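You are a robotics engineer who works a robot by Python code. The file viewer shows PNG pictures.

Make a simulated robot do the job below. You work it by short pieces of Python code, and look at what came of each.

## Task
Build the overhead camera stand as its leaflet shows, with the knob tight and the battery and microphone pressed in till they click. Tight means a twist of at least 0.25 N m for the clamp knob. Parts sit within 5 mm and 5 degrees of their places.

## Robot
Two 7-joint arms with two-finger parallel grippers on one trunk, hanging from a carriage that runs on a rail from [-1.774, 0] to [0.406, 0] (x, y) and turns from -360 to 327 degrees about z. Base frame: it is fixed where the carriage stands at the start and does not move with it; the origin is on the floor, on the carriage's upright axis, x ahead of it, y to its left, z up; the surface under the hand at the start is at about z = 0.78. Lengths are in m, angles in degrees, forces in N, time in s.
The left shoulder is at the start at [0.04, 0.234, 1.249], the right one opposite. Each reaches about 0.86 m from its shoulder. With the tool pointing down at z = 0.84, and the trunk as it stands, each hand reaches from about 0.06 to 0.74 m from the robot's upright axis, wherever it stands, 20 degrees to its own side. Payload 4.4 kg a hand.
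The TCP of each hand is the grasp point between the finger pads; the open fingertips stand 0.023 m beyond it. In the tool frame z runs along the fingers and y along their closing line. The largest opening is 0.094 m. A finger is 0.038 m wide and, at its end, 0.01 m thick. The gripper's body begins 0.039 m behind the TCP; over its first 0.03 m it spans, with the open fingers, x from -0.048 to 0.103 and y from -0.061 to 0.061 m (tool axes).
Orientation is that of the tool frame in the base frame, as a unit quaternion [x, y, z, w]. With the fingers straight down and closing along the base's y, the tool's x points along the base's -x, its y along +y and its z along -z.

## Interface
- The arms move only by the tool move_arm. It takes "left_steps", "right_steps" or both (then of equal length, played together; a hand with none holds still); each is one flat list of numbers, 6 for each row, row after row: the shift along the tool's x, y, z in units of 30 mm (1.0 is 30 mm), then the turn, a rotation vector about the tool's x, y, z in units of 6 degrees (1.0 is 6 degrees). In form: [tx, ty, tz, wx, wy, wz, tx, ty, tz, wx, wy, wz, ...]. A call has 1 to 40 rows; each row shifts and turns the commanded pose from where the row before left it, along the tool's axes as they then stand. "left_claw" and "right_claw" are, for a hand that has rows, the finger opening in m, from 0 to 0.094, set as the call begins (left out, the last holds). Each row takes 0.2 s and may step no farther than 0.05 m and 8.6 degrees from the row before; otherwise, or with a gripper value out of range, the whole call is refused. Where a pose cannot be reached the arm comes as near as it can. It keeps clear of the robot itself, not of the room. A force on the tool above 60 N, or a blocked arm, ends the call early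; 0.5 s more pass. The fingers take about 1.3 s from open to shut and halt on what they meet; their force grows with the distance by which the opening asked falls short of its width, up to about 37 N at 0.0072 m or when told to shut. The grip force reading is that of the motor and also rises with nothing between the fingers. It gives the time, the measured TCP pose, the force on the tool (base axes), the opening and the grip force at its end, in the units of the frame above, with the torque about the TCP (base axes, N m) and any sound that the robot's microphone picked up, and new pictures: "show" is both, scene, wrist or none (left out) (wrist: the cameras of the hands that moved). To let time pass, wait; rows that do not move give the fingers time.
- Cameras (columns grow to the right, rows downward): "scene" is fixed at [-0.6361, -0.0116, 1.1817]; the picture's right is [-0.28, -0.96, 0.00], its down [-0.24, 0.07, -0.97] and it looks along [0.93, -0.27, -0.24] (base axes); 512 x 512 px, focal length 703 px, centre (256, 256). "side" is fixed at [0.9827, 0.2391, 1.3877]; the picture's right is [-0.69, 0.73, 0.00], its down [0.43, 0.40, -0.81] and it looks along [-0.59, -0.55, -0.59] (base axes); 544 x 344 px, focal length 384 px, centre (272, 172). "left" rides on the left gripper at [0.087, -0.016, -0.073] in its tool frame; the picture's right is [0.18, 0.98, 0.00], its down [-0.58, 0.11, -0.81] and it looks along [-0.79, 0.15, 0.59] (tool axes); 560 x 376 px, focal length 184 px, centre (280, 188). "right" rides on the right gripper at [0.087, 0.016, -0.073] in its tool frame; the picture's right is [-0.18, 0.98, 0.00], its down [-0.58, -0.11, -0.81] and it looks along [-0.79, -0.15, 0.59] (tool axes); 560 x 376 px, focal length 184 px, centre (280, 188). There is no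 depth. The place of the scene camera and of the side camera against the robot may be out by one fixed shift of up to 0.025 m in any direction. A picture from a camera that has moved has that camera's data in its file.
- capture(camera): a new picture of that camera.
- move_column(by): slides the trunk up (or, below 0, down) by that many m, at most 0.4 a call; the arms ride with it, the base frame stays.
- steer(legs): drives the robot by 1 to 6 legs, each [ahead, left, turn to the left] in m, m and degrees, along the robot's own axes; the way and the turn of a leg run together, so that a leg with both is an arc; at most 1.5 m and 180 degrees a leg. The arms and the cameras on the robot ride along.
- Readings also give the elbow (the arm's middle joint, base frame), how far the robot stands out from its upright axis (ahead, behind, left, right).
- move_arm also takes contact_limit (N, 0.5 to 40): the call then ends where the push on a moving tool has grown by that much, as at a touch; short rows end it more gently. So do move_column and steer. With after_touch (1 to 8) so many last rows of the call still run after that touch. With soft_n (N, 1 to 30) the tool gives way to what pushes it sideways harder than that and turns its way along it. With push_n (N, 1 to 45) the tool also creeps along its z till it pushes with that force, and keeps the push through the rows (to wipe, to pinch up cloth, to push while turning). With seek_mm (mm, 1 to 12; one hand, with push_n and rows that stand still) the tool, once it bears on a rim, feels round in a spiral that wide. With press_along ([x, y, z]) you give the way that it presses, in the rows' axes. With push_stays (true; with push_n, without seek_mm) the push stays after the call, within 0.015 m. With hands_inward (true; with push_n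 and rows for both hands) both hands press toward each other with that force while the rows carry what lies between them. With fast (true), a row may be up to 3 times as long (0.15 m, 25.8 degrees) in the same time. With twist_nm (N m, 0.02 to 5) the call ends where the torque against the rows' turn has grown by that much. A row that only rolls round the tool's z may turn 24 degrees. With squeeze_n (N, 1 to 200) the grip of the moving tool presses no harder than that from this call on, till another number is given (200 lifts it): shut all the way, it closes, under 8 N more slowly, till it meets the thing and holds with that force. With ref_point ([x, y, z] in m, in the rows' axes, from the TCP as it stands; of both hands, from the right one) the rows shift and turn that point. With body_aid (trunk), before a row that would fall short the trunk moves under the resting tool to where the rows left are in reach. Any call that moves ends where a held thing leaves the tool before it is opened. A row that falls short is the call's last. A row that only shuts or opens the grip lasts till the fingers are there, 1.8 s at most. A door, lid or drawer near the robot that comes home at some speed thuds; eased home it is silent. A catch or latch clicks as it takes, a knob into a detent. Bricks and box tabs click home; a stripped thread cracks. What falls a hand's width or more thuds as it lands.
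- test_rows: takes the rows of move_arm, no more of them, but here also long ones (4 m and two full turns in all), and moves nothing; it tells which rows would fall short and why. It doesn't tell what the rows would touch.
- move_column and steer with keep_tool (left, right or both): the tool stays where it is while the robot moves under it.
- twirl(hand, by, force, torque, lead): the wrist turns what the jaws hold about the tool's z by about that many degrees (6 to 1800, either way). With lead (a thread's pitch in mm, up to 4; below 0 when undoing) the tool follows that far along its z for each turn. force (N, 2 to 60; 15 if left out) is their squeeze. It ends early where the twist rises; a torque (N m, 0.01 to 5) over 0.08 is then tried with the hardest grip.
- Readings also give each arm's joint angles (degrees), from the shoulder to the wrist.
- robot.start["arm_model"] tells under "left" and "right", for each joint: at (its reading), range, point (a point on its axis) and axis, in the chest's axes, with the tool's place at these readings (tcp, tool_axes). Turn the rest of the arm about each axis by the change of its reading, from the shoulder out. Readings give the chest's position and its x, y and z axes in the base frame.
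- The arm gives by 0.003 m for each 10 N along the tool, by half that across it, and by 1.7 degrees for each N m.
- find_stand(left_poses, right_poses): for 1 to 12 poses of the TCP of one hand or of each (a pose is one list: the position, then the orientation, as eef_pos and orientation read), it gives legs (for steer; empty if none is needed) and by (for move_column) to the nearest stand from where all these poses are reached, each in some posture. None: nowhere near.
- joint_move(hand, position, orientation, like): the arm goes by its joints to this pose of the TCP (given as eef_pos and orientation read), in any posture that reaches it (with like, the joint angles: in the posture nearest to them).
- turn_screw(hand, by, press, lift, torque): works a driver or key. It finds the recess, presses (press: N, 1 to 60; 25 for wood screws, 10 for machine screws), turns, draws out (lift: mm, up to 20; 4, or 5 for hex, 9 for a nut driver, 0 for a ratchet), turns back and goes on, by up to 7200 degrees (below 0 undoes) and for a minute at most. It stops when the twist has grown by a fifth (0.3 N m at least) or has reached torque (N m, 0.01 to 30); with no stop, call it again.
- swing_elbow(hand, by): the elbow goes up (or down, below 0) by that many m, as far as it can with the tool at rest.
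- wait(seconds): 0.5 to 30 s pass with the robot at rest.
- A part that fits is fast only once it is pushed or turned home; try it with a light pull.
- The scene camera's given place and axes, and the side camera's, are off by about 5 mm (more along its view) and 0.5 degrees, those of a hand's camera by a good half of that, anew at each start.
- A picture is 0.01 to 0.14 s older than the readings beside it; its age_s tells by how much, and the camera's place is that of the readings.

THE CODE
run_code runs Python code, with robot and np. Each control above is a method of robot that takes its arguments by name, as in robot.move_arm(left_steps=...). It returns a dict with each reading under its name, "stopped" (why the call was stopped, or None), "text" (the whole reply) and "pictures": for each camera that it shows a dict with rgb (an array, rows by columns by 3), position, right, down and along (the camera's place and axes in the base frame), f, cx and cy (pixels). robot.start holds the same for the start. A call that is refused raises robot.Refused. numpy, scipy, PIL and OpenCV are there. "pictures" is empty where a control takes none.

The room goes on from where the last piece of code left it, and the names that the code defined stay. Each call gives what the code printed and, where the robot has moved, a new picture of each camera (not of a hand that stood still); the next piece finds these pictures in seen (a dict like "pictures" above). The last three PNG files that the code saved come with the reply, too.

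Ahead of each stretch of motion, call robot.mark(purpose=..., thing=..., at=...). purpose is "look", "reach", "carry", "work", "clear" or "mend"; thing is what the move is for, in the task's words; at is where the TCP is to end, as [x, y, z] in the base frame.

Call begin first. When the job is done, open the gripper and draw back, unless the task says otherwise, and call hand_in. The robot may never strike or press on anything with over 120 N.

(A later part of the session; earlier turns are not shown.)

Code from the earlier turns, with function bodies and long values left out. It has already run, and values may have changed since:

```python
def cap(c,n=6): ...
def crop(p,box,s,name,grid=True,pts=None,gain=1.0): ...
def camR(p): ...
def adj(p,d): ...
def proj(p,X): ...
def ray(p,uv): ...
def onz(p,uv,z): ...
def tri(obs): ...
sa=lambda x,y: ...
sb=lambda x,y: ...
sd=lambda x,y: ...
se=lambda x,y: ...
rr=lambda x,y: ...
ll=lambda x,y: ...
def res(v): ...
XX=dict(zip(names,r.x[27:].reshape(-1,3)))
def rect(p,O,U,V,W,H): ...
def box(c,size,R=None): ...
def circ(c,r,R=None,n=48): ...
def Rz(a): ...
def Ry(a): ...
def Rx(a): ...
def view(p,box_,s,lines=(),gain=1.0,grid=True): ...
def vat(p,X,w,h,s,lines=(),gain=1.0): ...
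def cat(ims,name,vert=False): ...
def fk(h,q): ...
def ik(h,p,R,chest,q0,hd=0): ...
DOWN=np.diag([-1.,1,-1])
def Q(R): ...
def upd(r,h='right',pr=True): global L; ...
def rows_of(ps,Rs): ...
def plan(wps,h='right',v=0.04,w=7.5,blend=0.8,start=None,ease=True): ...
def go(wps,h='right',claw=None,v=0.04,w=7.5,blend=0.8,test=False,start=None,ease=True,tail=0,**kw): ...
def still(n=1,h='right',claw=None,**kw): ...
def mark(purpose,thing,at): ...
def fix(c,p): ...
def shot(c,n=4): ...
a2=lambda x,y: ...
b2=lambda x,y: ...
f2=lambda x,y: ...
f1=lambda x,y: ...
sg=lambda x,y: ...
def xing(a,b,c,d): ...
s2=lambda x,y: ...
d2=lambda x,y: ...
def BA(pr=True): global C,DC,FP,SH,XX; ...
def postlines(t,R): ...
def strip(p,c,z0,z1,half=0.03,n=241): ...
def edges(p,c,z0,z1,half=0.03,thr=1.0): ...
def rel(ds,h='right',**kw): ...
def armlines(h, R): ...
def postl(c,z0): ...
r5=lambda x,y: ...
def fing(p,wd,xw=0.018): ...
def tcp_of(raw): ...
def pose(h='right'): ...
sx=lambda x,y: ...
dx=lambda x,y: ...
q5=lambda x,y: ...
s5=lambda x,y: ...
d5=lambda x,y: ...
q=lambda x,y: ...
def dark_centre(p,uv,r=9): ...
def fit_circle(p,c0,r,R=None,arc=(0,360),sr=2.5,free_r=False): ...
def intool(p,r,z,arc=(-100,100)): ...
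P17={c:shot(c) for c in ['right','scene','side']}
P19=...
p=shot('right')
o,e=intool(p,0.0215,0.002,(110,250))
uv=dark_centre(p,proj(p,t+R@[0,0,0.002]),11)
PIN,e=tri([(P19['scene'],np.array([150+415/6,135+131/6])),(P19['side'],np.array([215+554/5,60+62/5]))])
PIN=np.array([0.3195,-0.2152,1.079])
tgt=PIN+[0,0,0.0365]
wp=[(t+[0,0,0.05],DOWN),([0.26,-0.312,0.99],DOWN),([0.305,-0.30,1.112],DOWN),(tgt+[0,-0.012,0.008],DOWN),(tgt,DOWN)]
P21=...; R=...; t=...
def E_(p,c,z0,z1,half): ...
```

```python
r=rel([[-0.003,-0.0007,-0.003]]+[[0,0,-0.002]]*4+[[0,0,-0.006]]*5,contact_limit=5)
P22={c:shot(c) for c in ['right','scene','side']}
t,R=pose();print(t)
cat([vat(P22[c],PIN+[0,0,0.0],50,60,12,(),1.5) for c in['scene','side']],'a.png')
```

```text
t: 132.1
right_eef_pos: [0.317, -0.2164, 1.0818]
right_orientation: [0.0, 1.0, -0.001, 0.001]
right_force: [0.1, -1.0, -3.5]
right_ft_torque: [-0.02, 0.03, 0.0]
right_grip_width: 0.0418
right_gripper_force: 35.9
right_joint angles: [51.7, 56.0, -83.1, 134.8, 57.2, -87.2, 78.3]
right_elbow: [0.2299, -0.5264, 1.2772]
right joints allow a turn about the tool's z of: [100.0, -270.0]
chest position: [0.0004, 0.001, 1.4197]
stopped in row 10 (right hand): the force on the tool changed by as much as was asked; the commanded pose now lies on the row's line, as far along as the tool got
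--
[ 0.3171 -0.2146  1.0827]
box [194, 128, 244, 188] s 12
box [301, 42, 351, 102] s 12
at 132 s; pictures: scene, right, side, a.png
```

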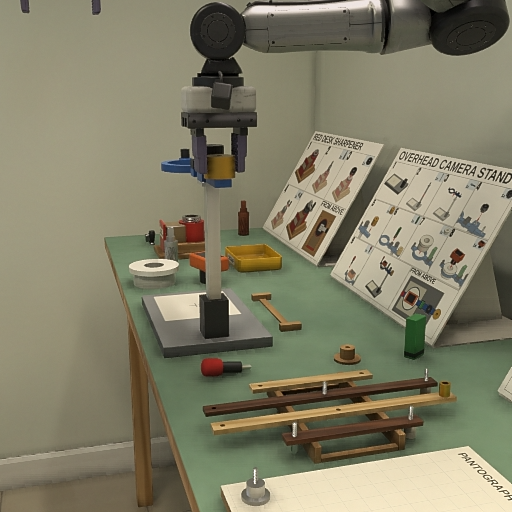

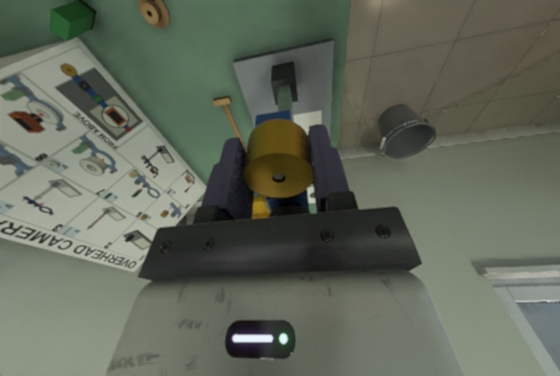

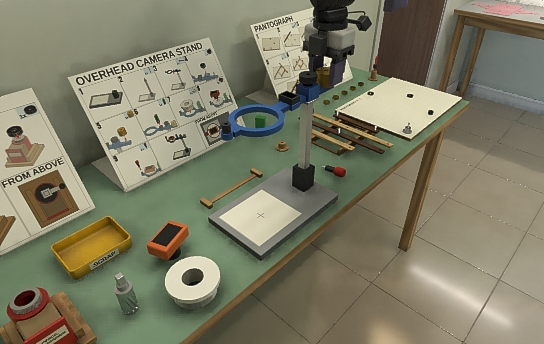

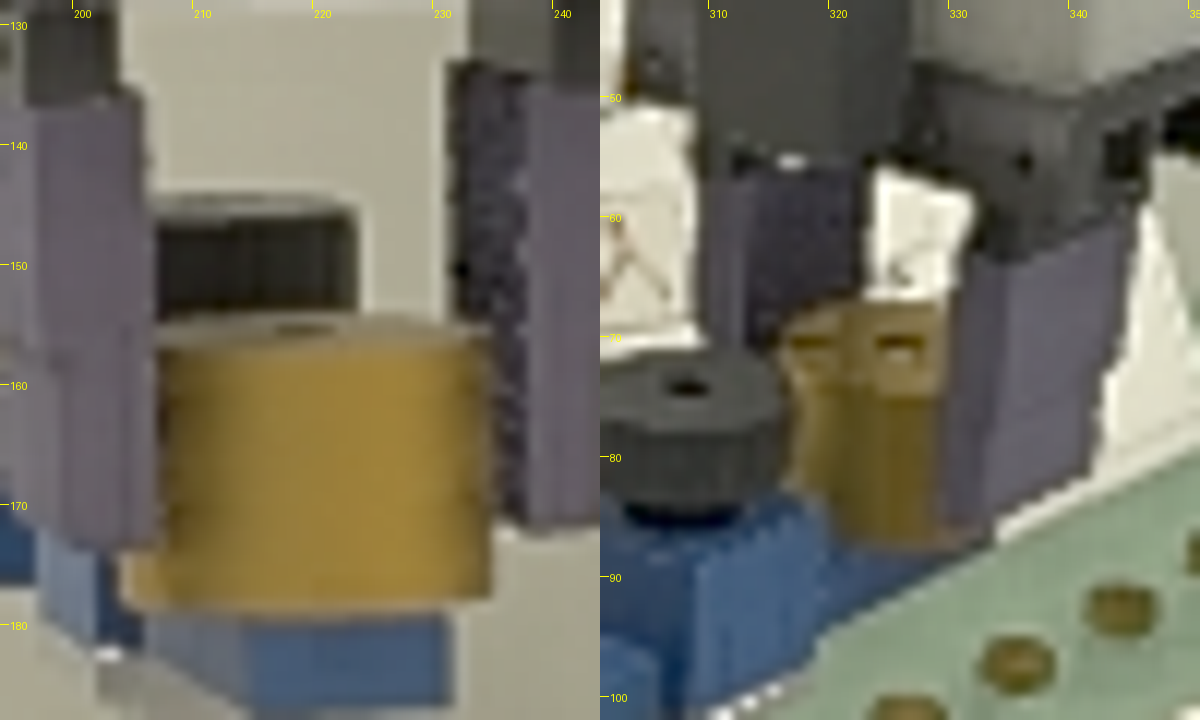

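```python
BT=XX['batt'].copy();print(BT)
view(P19['right'],(0,110,110,200),10,(),1.5).save('a.png')
cat([view(P22['right'],(40,0,110,50),10,(),1.5),vat(P22['scene'],BT-[0,0,0.03],40,60,12,(),1.5)],'b.png')
```

```text
[ 0.2459 -0.4931  0.8413]
box [395, 306, 435, 366] s 12
at 132 s; pictures: a.png, b.png
```

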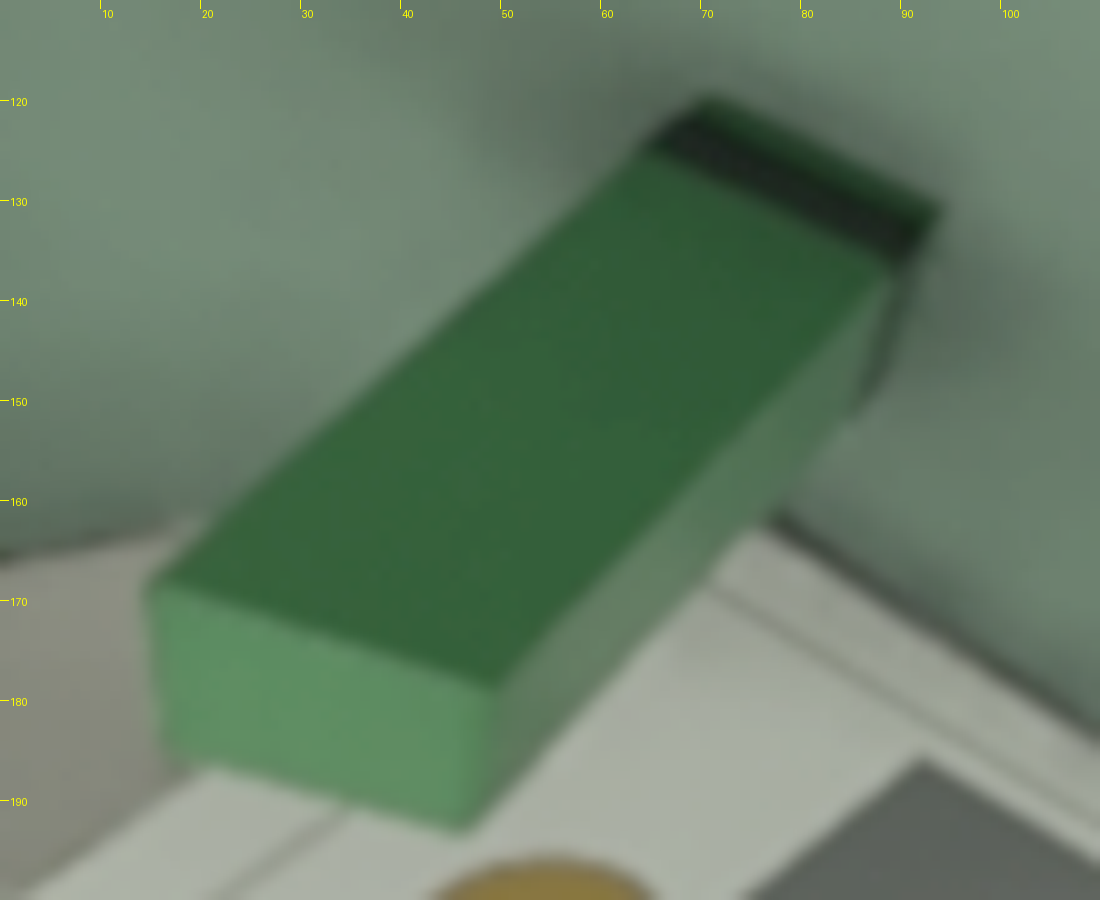

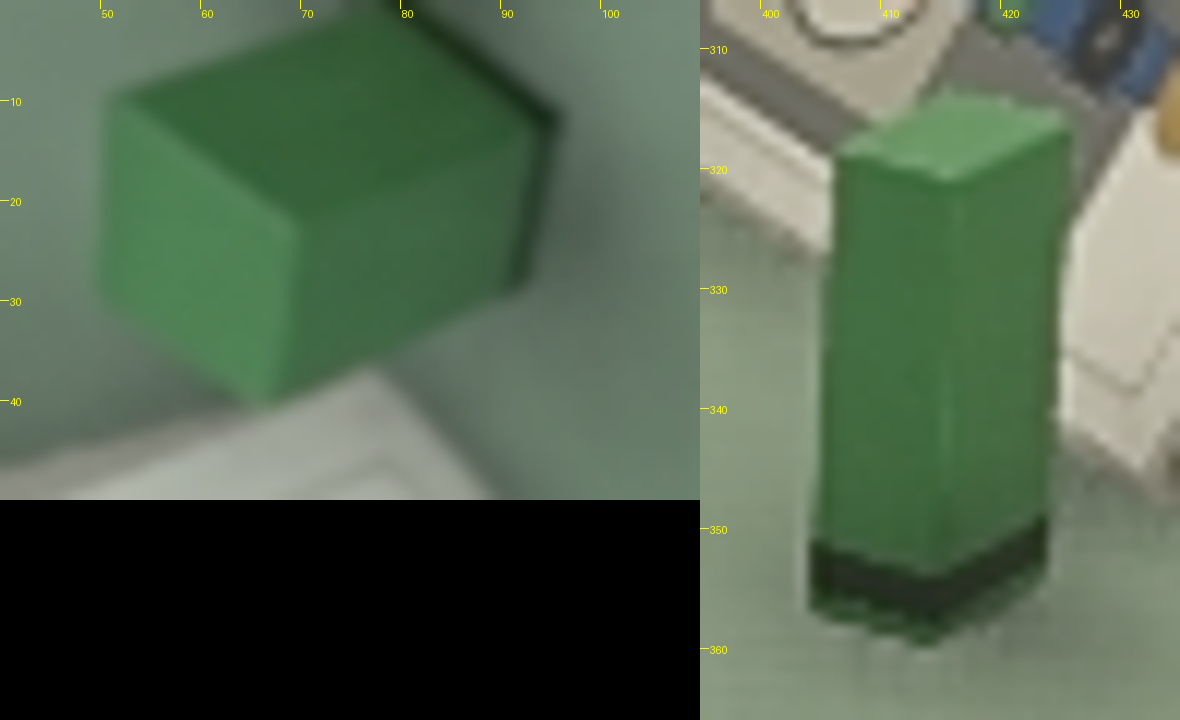

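```python
a=[(143,580),(500,688),(469,838),(164,752)];b=[(103,92),(303,220),(269,414),(96,293)];c=[(1074,116),(950,182),(834,151),(952,90)]
B=[]
for i in range(4):
    X,e=tri([(P19['right'],np.array([a[i][0]/10,110+a[i][1]/10])),(P22['right'],np.array([40+b[i][0]/10,b[i][1]/10])),(P22['scene'],np.array([395+(c[i][0]-700)/12,306+c[i][1]/12]))]);print(X,e);B.append(X)
B=np.array(B)
for i in range(4):
    d=B[(i+1)%4]-B[i];print(np.linalg.norm(d),np.degrees(np.arctan2(d[1],d[0])))
print(B.mean(0))
p=P17['right']
for uv in[(907,233),(1111,178),(1089,425),(922,470),(872,218),(1146,130),(1113,436),(900,496)]: print(onz(p,(200+uv[0]/6,60+uv[1]/6),1.0625))
print([onz(p,(200+uv[0]/6,60+uv[1]/6),1.0625-0.014) for uv in[(1057,369)]])
```

```text
[ 0.2344 -0.4944  0.8394] 5.489400907225331
[ 0.2498 -0.4877  0.8351] 4.822328382478503
[ 0.2589 -0.4915  0.8455] 6.831585156630183
[ 0.2446 -0.4969  0.849 ] 3.116970591954896
0.01735875577543911 23.581675791641725
0.014373564676572451 -22.70549289806318
0.015683082668107976 -159.3003266724816
0.014284045238902058 166.34347702113263
[ 0.2469 -0.4927  0.8423]
[ 0.4259 -0.2007  1.0625]
[ 0.4443 -0.202   1.0625]
[ 0.4441 -0.2319  1.0625]
[ 0.4258 -0.2318  1.0625]
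[ 0.4228 -0.1979  1.0625]
[ 0.4469 -0.1984  1.0625]
[ 0.4468 -0.2345  1.0625]
[ 0.423  -0.2351  1.0625]
[array([ 0.4447, -0.2345,  1.0485])]
at 132 s; pictures: none, as the robot has not moved
```

```python
for p,pts in[(P19['right'],[(x/10,110+y/10) for x,y in a]),(P22['right'],[(40+x/10,y/10) for x,y in b]),(P22['scene'],[(395+(x-700)/12,306+y/12) for x,y in c])]:
    B=np.array([onz(p,uv,0.8415) for uv in pts]);print(B,B.mean(0))
    for i in range(4):
        d=B[(i+1)%4]-B[i];print(round(np.linalg.norm(d),4),round(np.degrees(np.arctan2(d[1],d[0])),1))
```

```text
[[ 0.2336 -0.489   0.8415]
 [ 0.2484 -0.4783  0.8415]
 [ 0.2643 -0.5049  0.8415]
 [ 0.2498 -0.5143  0.8415]] [ 0.249  -0.4966  0.8415]
0.0182 35.7
0.031 -59.0
0.0174 -147.1
0.0301 122.5
[[ 0.2316 -0.486   0.8415]
 [ 0.2458 -0.4749  0.8415]
 [ 0.2615 -0.5015  0.8415]
 [ 0.2468 -0.5096  0.8415]] [ 0.2464 -0.493   0.8415]
0.0181 38.1
0.0309 -59.6
0.0168 -151.1
0.0281 122.8
[[ 0.2467 -0.5101  0.8415]
 [ 0.2293 -0.4837  0.8415]
 [ 0.2436 -0.4756  0.8415]
 [ 0.26   -0.5005  0.8415]] [ 0.2449 -0.4925  0.8415]
0.0316 123.3
0.0164 29.4
0.0298 -56.7
0.0164 -144.2
at 132 s; pictures: none, as the robot has not moved
```

```python
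BT=np.array([0.246,-0.493,0.8415]);RB=Rz(32.5)@DOWN
t,R=pose()
wp=[(t+[0,0,0.04],DOWN),([0.30,-0.31,1.115],Rz(8)@DOWN),([0.25,-0.475,0.96],RB),(BT+[0,0,0.05],RB)]
print(plan(wp,blend=0.5)[0])
def batl(top,R): return box(top-R@[0,0,0.03],[0.018,0.030,0.06],R)
if go(wp,test=True,blend=0.5):
    mark('clear','counterweight',t+[0,0,0.04])
    still(1,claw=0.066)
    mark('reach','battery',BT)
    go(wp,tail=1,blend=0.5)
    P23={c:shot(c) for c in ['right','scene','side']}
    print(pose())
    view(P23['right'],(200,50,360,210),7,batl(BT,Rz(32.5)),1.4).save('a.png')
    cat([view(P23['scene'],(150,135,250,205),6,(),1.4),view(P23['side'],(215,60,345,150),5,(),1.4)],'b.png')
```

```text
[[ 0.3171 -0.2146  1.0827]
 [ 0.3168 -0.2163  1.1009]
 [ 0.3133 -0.2359  1.1193]
 [ 0.3065 -0.2734  1.1178]
 [ 0.2991 -0.3102  1.1092]
 [ 0.2908 -0.3404  1.0863]
 [ 0.2821 -0.3689  1.0597]
 [ 0.2735 -0.3974  1.0329]
 [ 0.2649 -0.4259  1.0062]
 [ 0.2564 -0.454   0.9792]
 [ 0.25   -0.4761  0.9483]
 [ 0.2471 -0.4879  0.9108]
 [ 0.246  -0.493   0.8915]]
12 rows: every row is in reach
t: 133.0
right_eef_pos: [0.317, -0.2164, 1.0818]
right_orientation: [0.0, 1.0, -0.001, 0.001]
right_force: [-0.1, -0.4, -0.2]
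right_mean force: [-0.32, 0.25, -0.39]
right_ft_torque: [-0.01, 0.0, 0.03]
right_grip_width: 0.0657
right_gripper_force: 0.1
right_joint angles: [51.6, 56.0, -83.1, 134.8, 57.2, -87.2, 78.3]
right_elbow: [0.2299, -0.5264, 1.2772]
right joints allow a turn about the tool's z of: [100.0, -270.0]
chest position: [0.0005, 0.001, 1.4197]
--
t: 136.0
right_eef_pos: [0.2446, -0.4952, 0.8889]
right_orientation: [-0.276, 0.961, 0.002, 0.003]
right_force: [0.3, 0.3, -0.5]
right_ft_torque: [0.0, -0.03, -0.03]
right_grip_width: 0.0657
right_gripper_force: 0.0
right_joint angles: [31.2, 77.7, -92.5, 100.5, 55.3, -35.5, 9.0]
right_elbow: [0.0957, -0.5936, 1.3262]
right joints allow a turn about the tool's z of: [170.0, -200.0]
chest position: [0.0005, 0.001, 1.4198]
--
(array([ 0.246 , -0.4956,  0.8895]), array([[-0.8466, -0.5322,  0.0038],
       [-0.5322,  0.8466,  0.0043],
       [-0.0055,  0.0016, -1.    ]]))
at 136 s; pictures: scene, right, side, a.png, b.png
```

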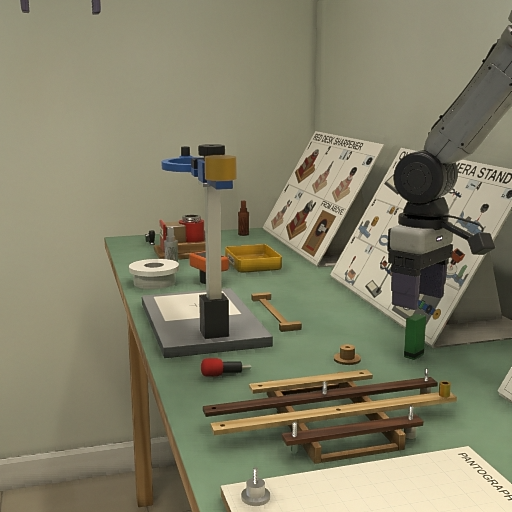

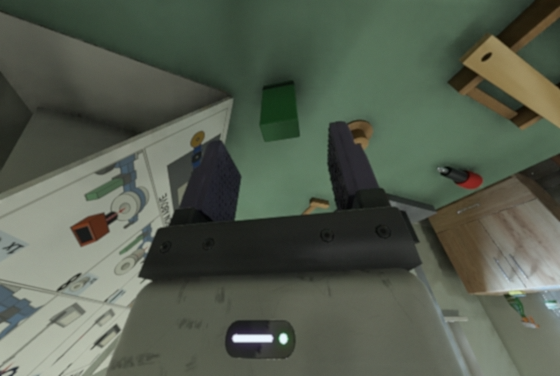

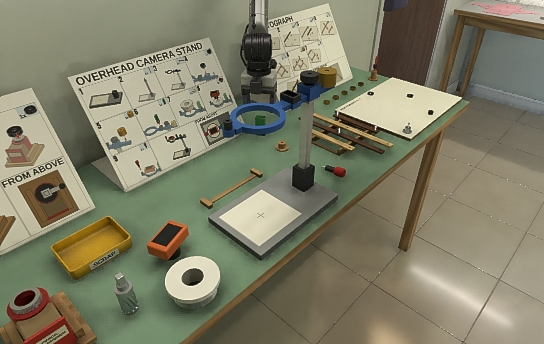

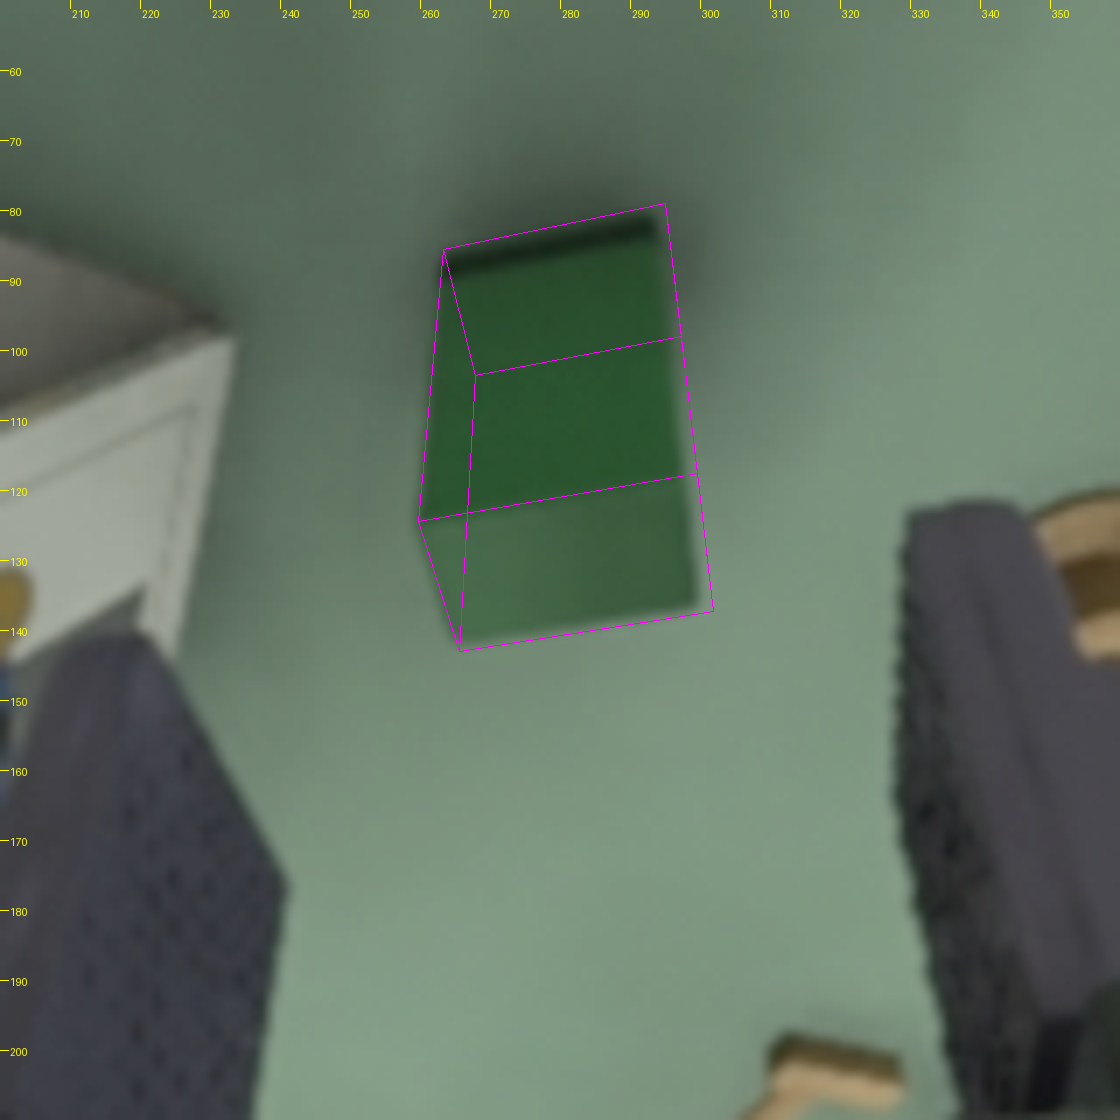

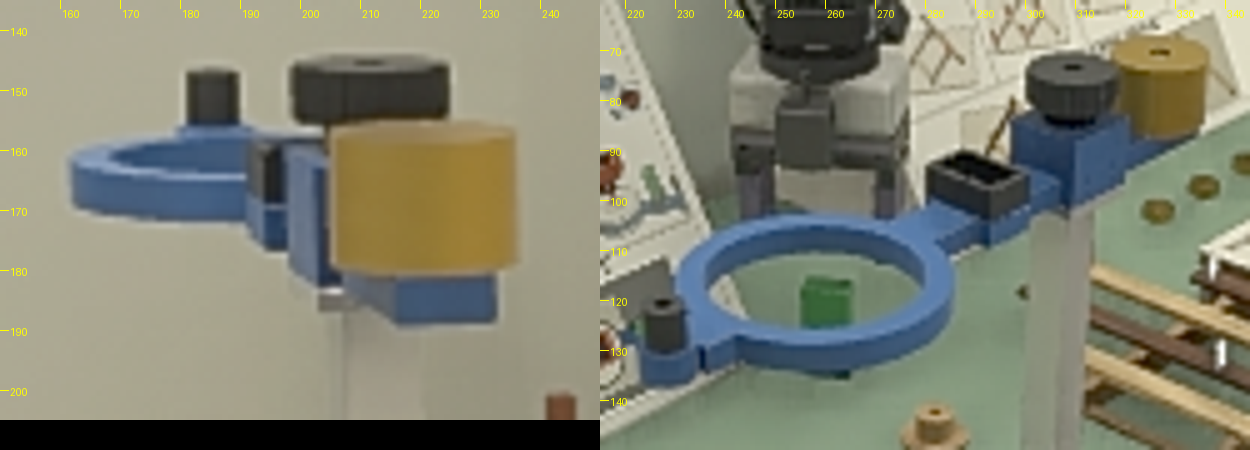

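```python
g=BT+RB@[0.0003,-0.0008,0.002]
go([(g,RB)],v=0.025,claw=0.05)
still(1,claw=0.0)
P24={c:shot(c) for c in ['right','scene','side']};t,R=pose();print(t)
view(P24['right'],(200,70,360,210),7,batl(t+R@[0,0,-0.002],R@DOWN),1.4).save('a.png')
def holderl(c,R=np.eye(3)): return box(c-R@[0,0,0.007],[0.0243,0.0368,0.014],R)+box(c,[0.0184,0.0306,0],R)
HC=np.array([0.4315,-0.2168,1.0645])
cat([vat(P24['scene'],HC,50,40,12,holderl(HC),1.5),vat(P24['side'],HC,40,32,15,holderl(HC),1.5)],'b.png')
```

```text
t: 137.2
right_eef_pos: [0.2437, -0.4931, 0.8396]
right_orientation: [-0.282, 0.959, -0.001, -0.002]
right_force: [0.1, -0.4, 0.0]
right_ft_torque: [0.02, 0.03, -0.04]
right_grip_width: 0.0494
right_gripper_force: 0.1
right_joint angles: [31.2, 70.9, -96.6, 91.8, 54.1, -31.6, 10.0]
right_elbow: [0.1133, -0.5806, 1.2876]
right joints allow a turn about the tool's z of: [170.0, -210.0]
chest position: [0.0005, 0.001, 1.4196]
--
t: 138.2
right_eef_pos: [0.2439, -0.4932, 0.8397]
right_orientation: [-0.282, 0.959, -0.001, -0.002]
right_force: [-0.5, -0.6, 1.0]
right_mean force: [0.3, -0.18, -0.05]
right_ft_torque: [-0.01, 0.05, -0.02]
right_grip_width: 0.0293
right_gripper_force: 37.5
right_joint angles: [31.2, 70.9, -96.6, 91.8, 54.2, -31.6, 9.9]
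right_elbow: [0.1133, -0.5806, 1.2876]
right joints allow a turn about the tool's z of: [170.0, -210.0]
chest position: [0.0005, 0.001, 1.4196]
--
[ 0.2452 -0.4919  0.8408]
box [179, 140, 229, 180] s 12
box [271, 78, 311, 110] s 15
at 138 s; pictures: scene, right, side, a.png, b.png
```

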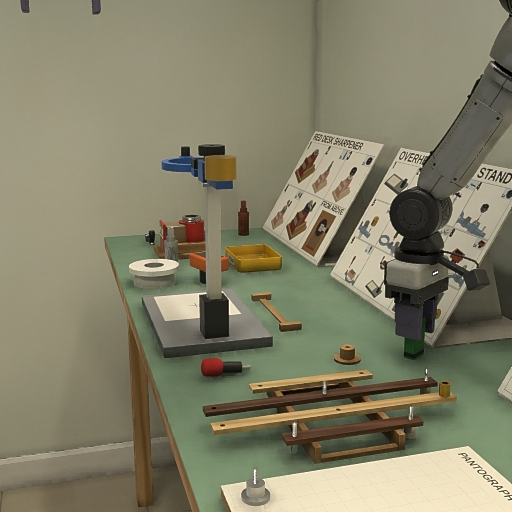

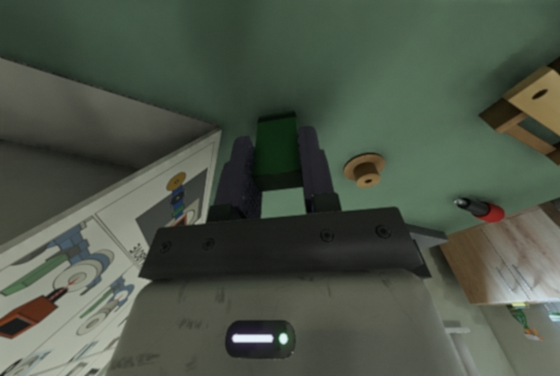

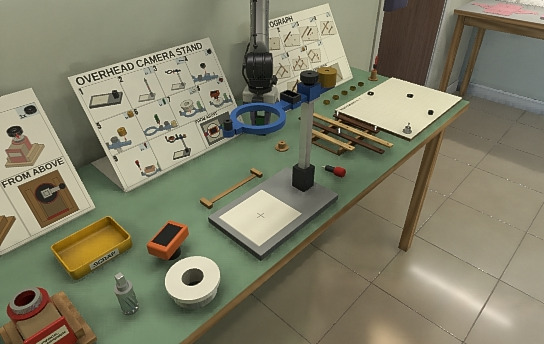

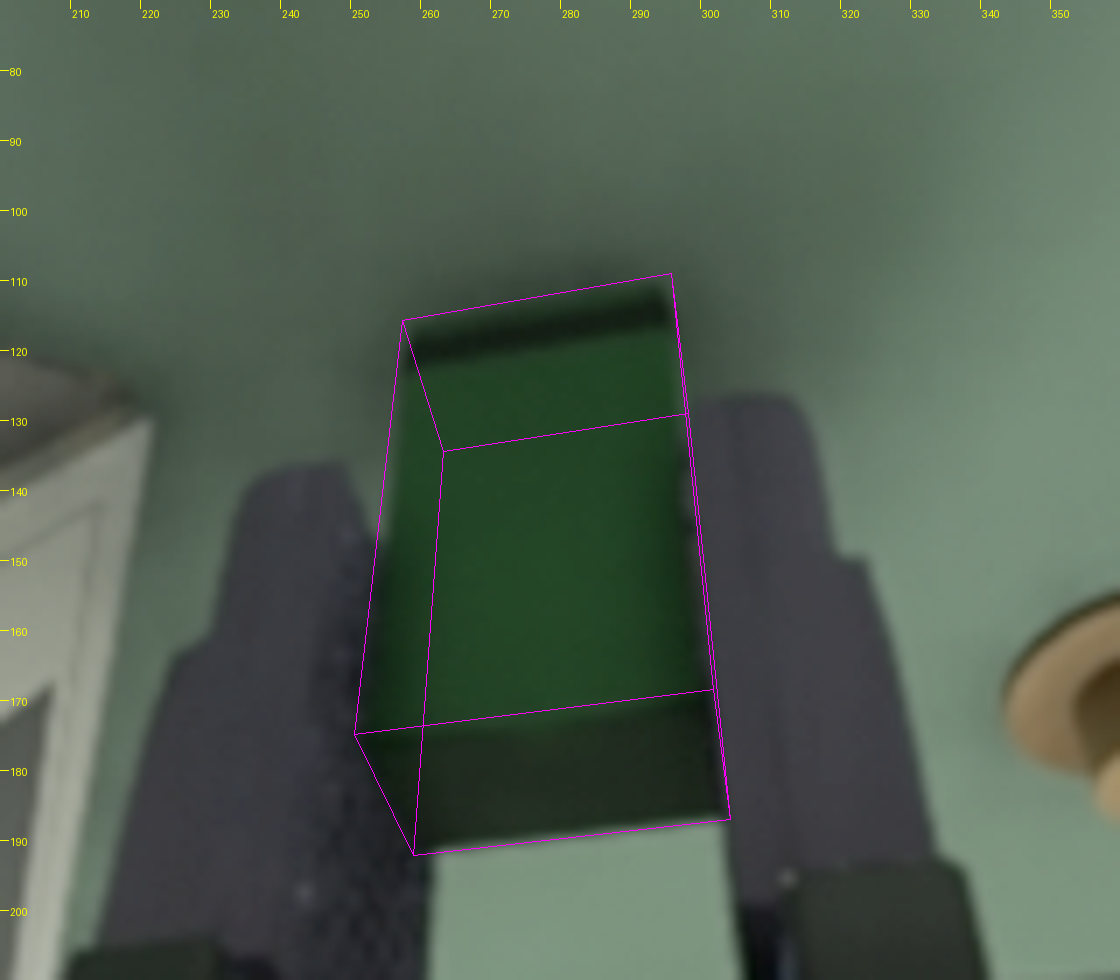

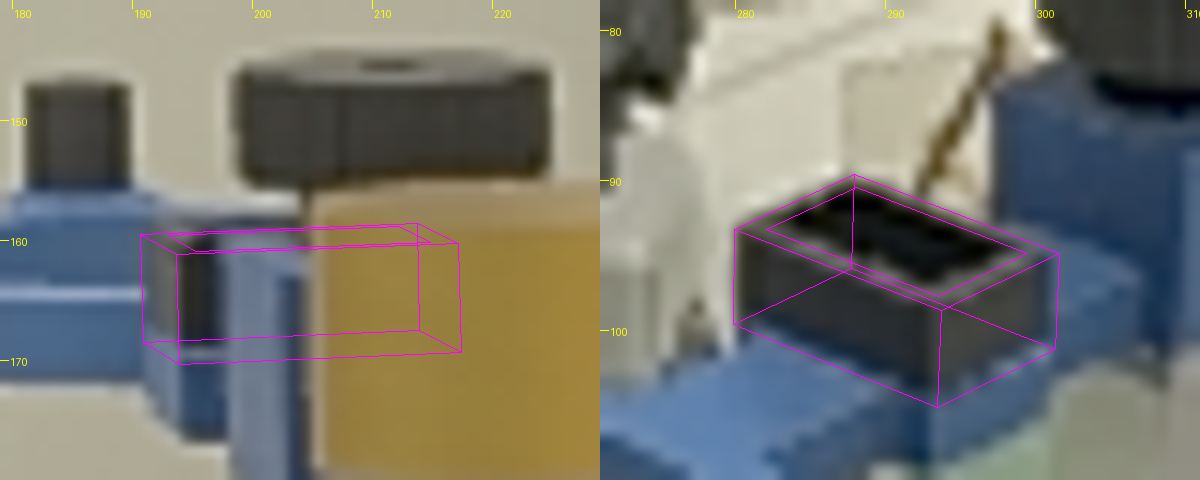

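```python
HC=np.array([0.4318,-0.2173,1.066])
tgt=HC+[-0.0007,0,0.064]
t,R=pose()
wp=[(t+[0,0.006,0.05],R),([0.42,-0.305,1.128],DOWN),(tgt+[0,-0.012,0.008],DOWN),(tgt,DOWN)]
mark('carry','battery',tgt-[0,0,0.015])
def batl(top,R): return box(top-R@[0,0,0.03],[0.017,0.029,0.06],R)
if go(wp,test=True,blend=0.5):
    go(wp,tail=2,blend=0.5)
    P25={c:shot(c) for c in ['right','scene','side']}
    t,R=pose();print(t,R)
    Lh=batl(t+R@[-0.0007,0,-0.002],R@DOWN)+holderl(HC)
    cat([vat(P25[c],HC+[0,0,0.02],50,50,12,Lh,1.5) for c in['scene','side']],'a.png')
    view(P25['right'],(210,60,350,200),8,Lh,1.8).save('b.png')
```

```text
14 rows: every row is in reach
t: 141.5
right_eef_pos: [0.431, -0.2211, 1.1282]
right_orientation: [-0.002, 1.0, 0.0, 0.001]
right_force: [0.3, 0.1, -0.3]
right_mean force: [-0.33, 0.02, -1.33]
right_ft_torque: [-0.01, 0.0, 0.0]
right_grip_width: 0.0293
right_gripper_force: 36.8
right_joint angles: [62.1, 50.9, -78.1, 118.9, 70.0, -89.5, 66.0]
right_elbow: [0.2731, -0.507, 1.3056]
right joints allow a turn about the tool's z of: [110.0, -240.0]
chest position: [0.0004, 0.001, 1.4198]
--
[ 0.4307 -0.2181  1.1292] [[-1.     -0.003   0.0018]
 [-0.003   1.     -0.0002]
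 [-0.0018 -0.0002 -1.    ]]
box [179, 121, 229, 171] s 12
box [266, 59, 316, 109] s 12
at 142 s; pictures: scene, right, side, a.png, b.png
```

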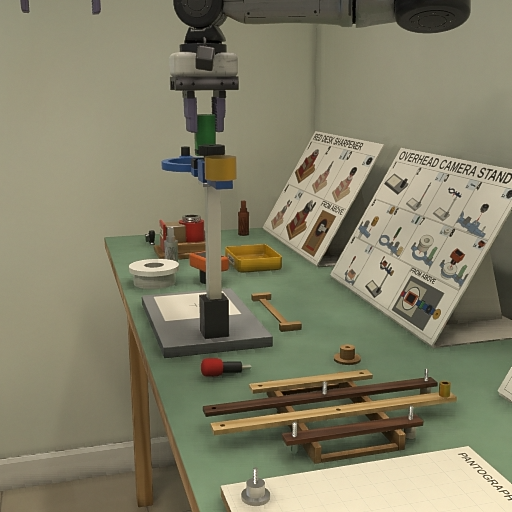

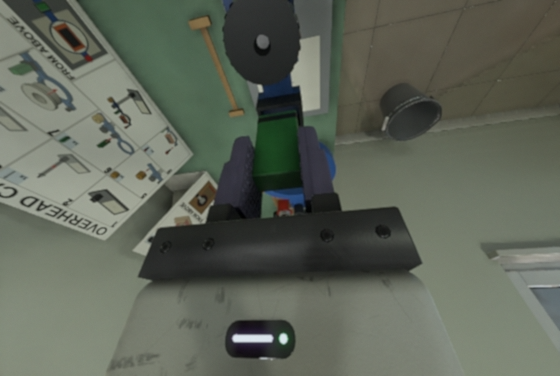

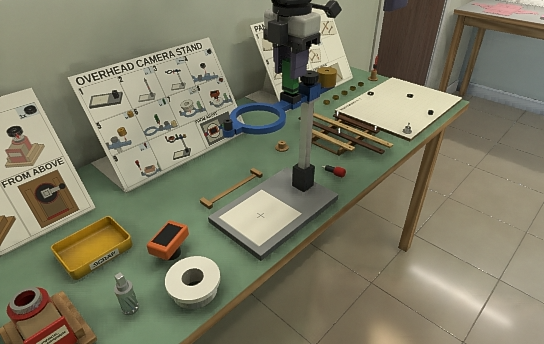

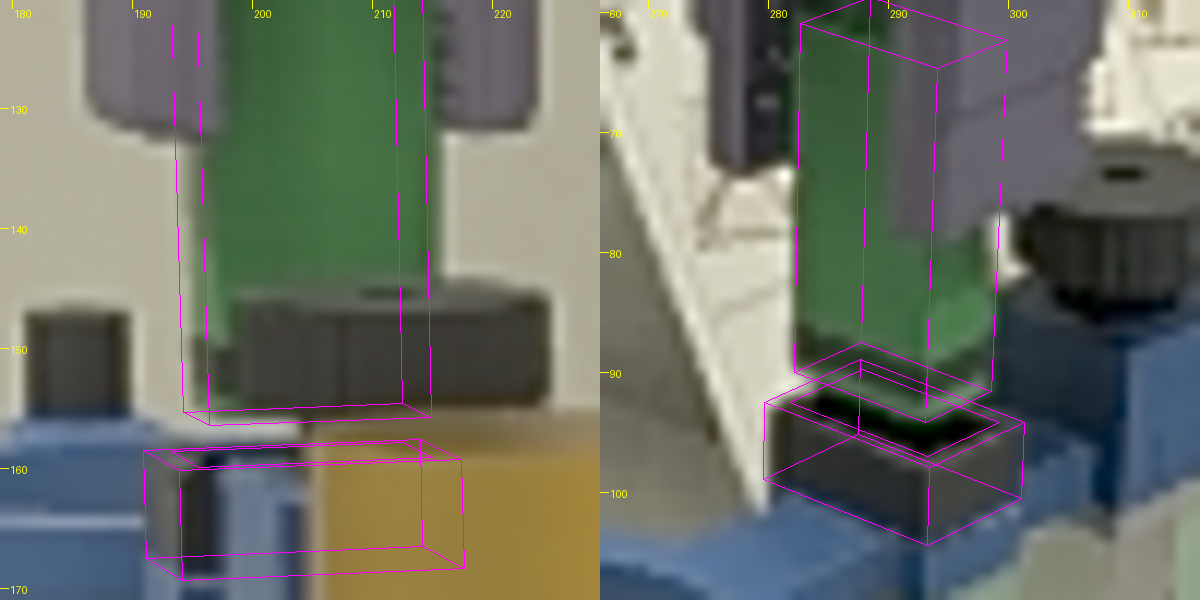

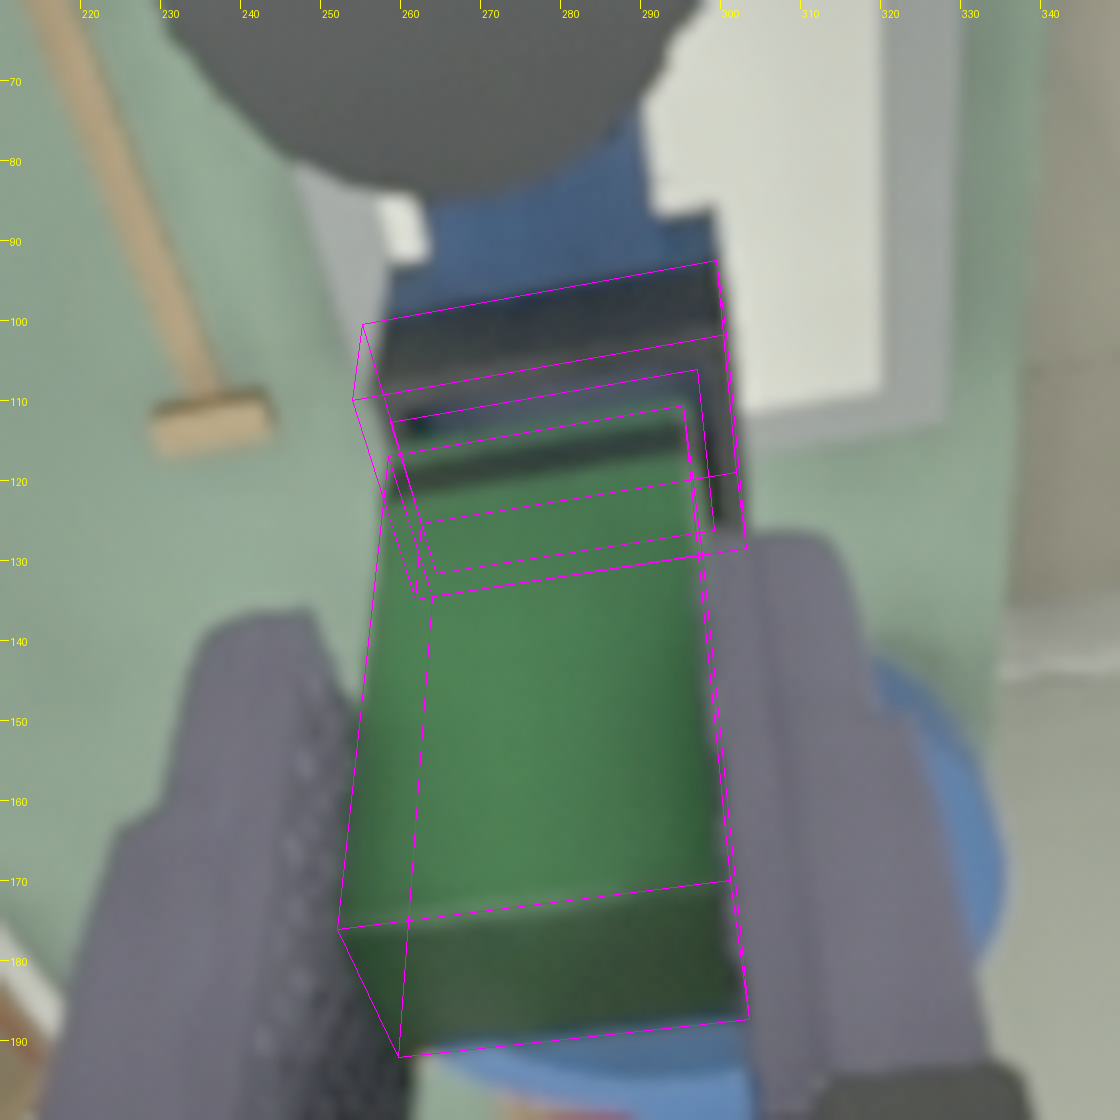

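```python
r=rel([[0.0007,0.0014,-0.002]]+[[0,0,-0.002]]*10,contact_limit=5)
P26={c:shot(c) for c in ['right','scene','side']}
t,R=pose();print(t)
Lh=batl(t+R@[-0.0007,0,-0.002],R@DOWN)+holderl(HC)
cat([vat(P26[c],HC+[0,0,0.02],50,50,12,(),1.5) for c in['scene','side']],'a.png')
view(P26['right'],(230,80,330,160),10,(),1.8).save('b.png')
```

```text
t: 143.2
right_eef_pos: [0.4329, -0.2177, 1.1229]
right_orientation: [-0.002, 1.0, 0.001, 0.003]
right_force: [0.4, 0.1, 1.3]
right_ft_torque: [-0.04, -0.04, -0.03]
right_grip_width: 0.0293
right_gripper_force: 36.8
right_joint angles: [61.7, 50.4, -78.3, 118.3, 69.1, -89.0, 65.9]
right_elbow: [0.2767, -0.504, 1.3003]
right joints allow a turn about the tool's z of: [110.0, -240.0]
chest position: [0.0006, 0.001, 1.4197]
stopped in row 6 (right hand): the force on the tool changed by as much as was asked; the commanded pose now lies on the row's line, as far along as the tool got
--
[ 0.4345 -0.2172  1.1251]
box [179, 121, 229, 171] s 12
box [266, 59, 316, 109] s 12
at 143 s; pictures: scene, right, side, a.png, b.png
```

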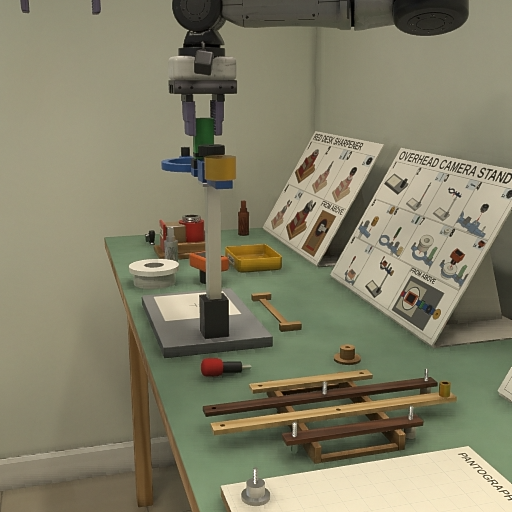

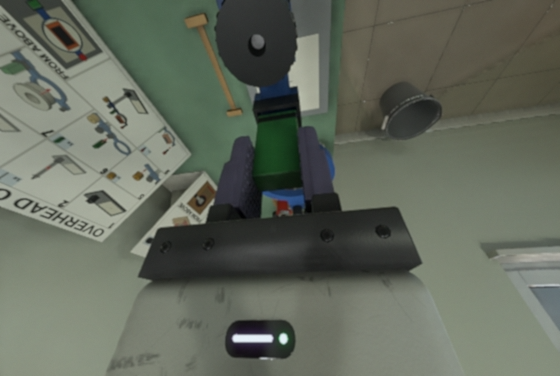

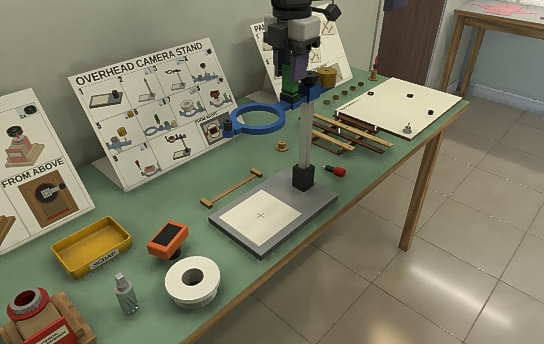

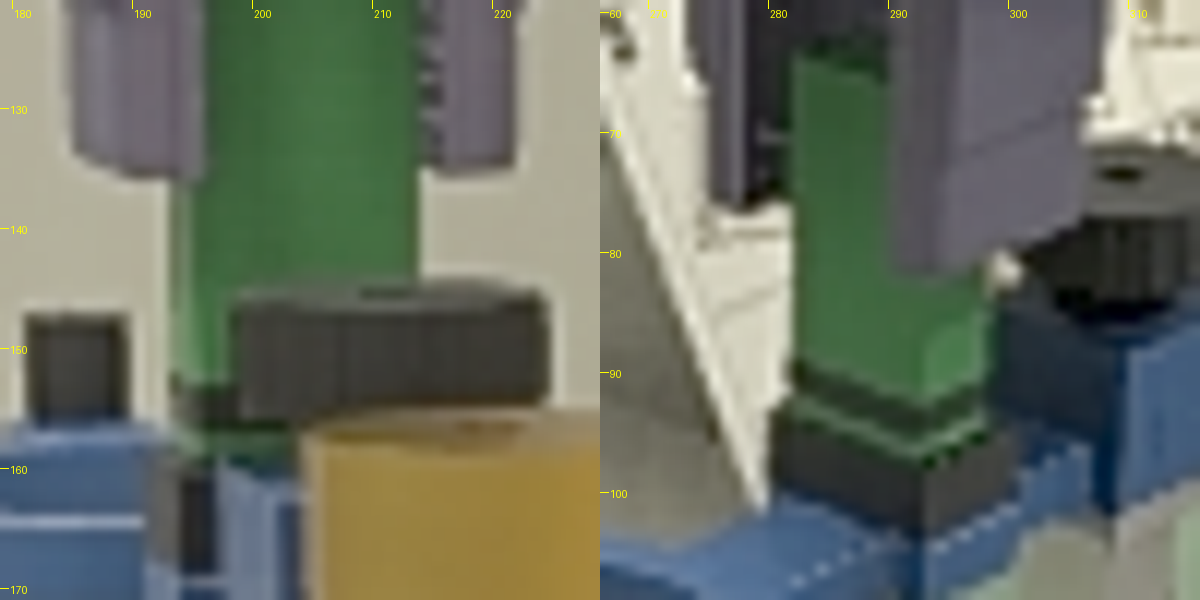

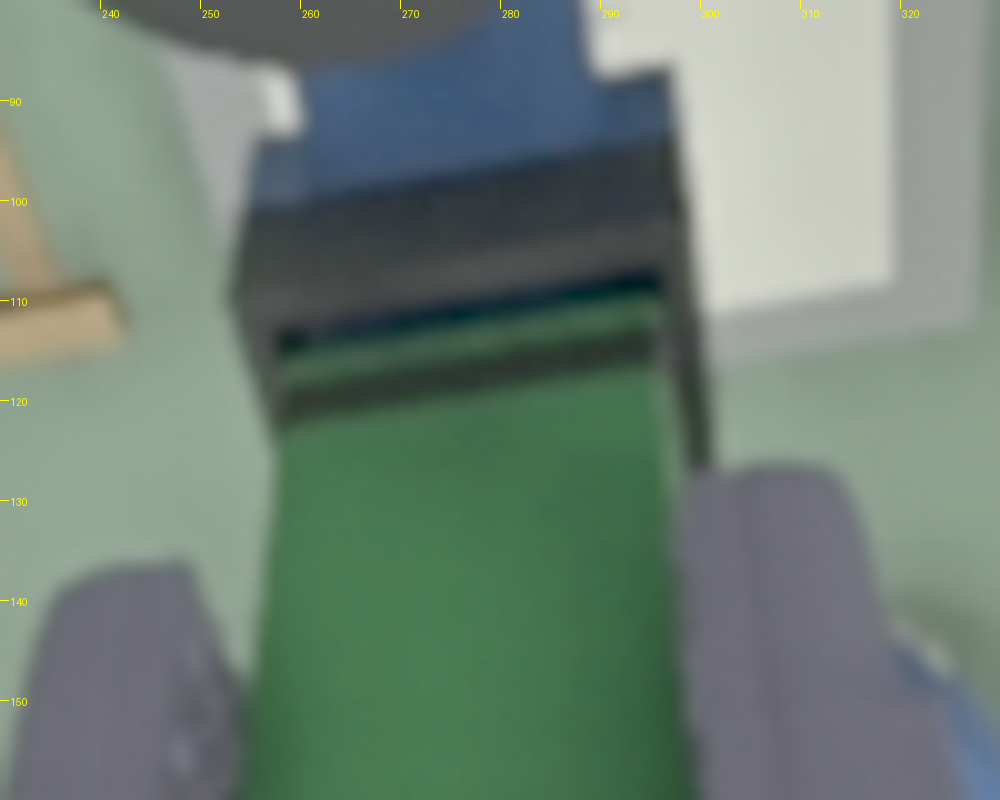

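```python
r=rel([[-0.0011,-0.0004,0.0005],[0,0,0]]+[[0,0,-0.002]]*9,contact_limit=6)
P26={c:shot(c) for c in ['right','scene','side']}
t,R=pose();print(t)
cat([vat(P26[c],HC+[0,0,0.02],50,50,12,(),1.5) for c in['scene','side']],'a.png')
view(P26['right'],(230,80,330,160),10,(),1.8).save('b.png')
```

```text
t: 144.9
right_eef_pos: [0.4314, -0.2203, 1.123]
right_orientation: [-0.002, 1.0, 0.003, 0.0]
right_force: [-0.1, -0.3, -1.2]
right_ft_torque: [-0.01, 0.0, 0.02]
right_grip_width: 0.0293
right_gripper_force: 37.4
right_joint angles: [61.5, 50.6, -78.1, 118.3, 69.4, -89.0, 65.7]
right_elbow: [0.274, -0.5041, 1.3019]
right joints allow a turn about the tool's z of: [110.0, -240.0]
chest position: [0.0004, 0.001, 1.4197]
stopped in row 6 (right hand): the force on the tool changed by as much as was asked; the commanded pose now lies on the row's line, as far along as the tool got
--
[ 0.4318 -0.2183  1.1242]
box [179, 121, 229, 171] s 12
box [266, 59, 316, 109] s 12
at 145 s; pictures: scene, side, a.png, b.png
```

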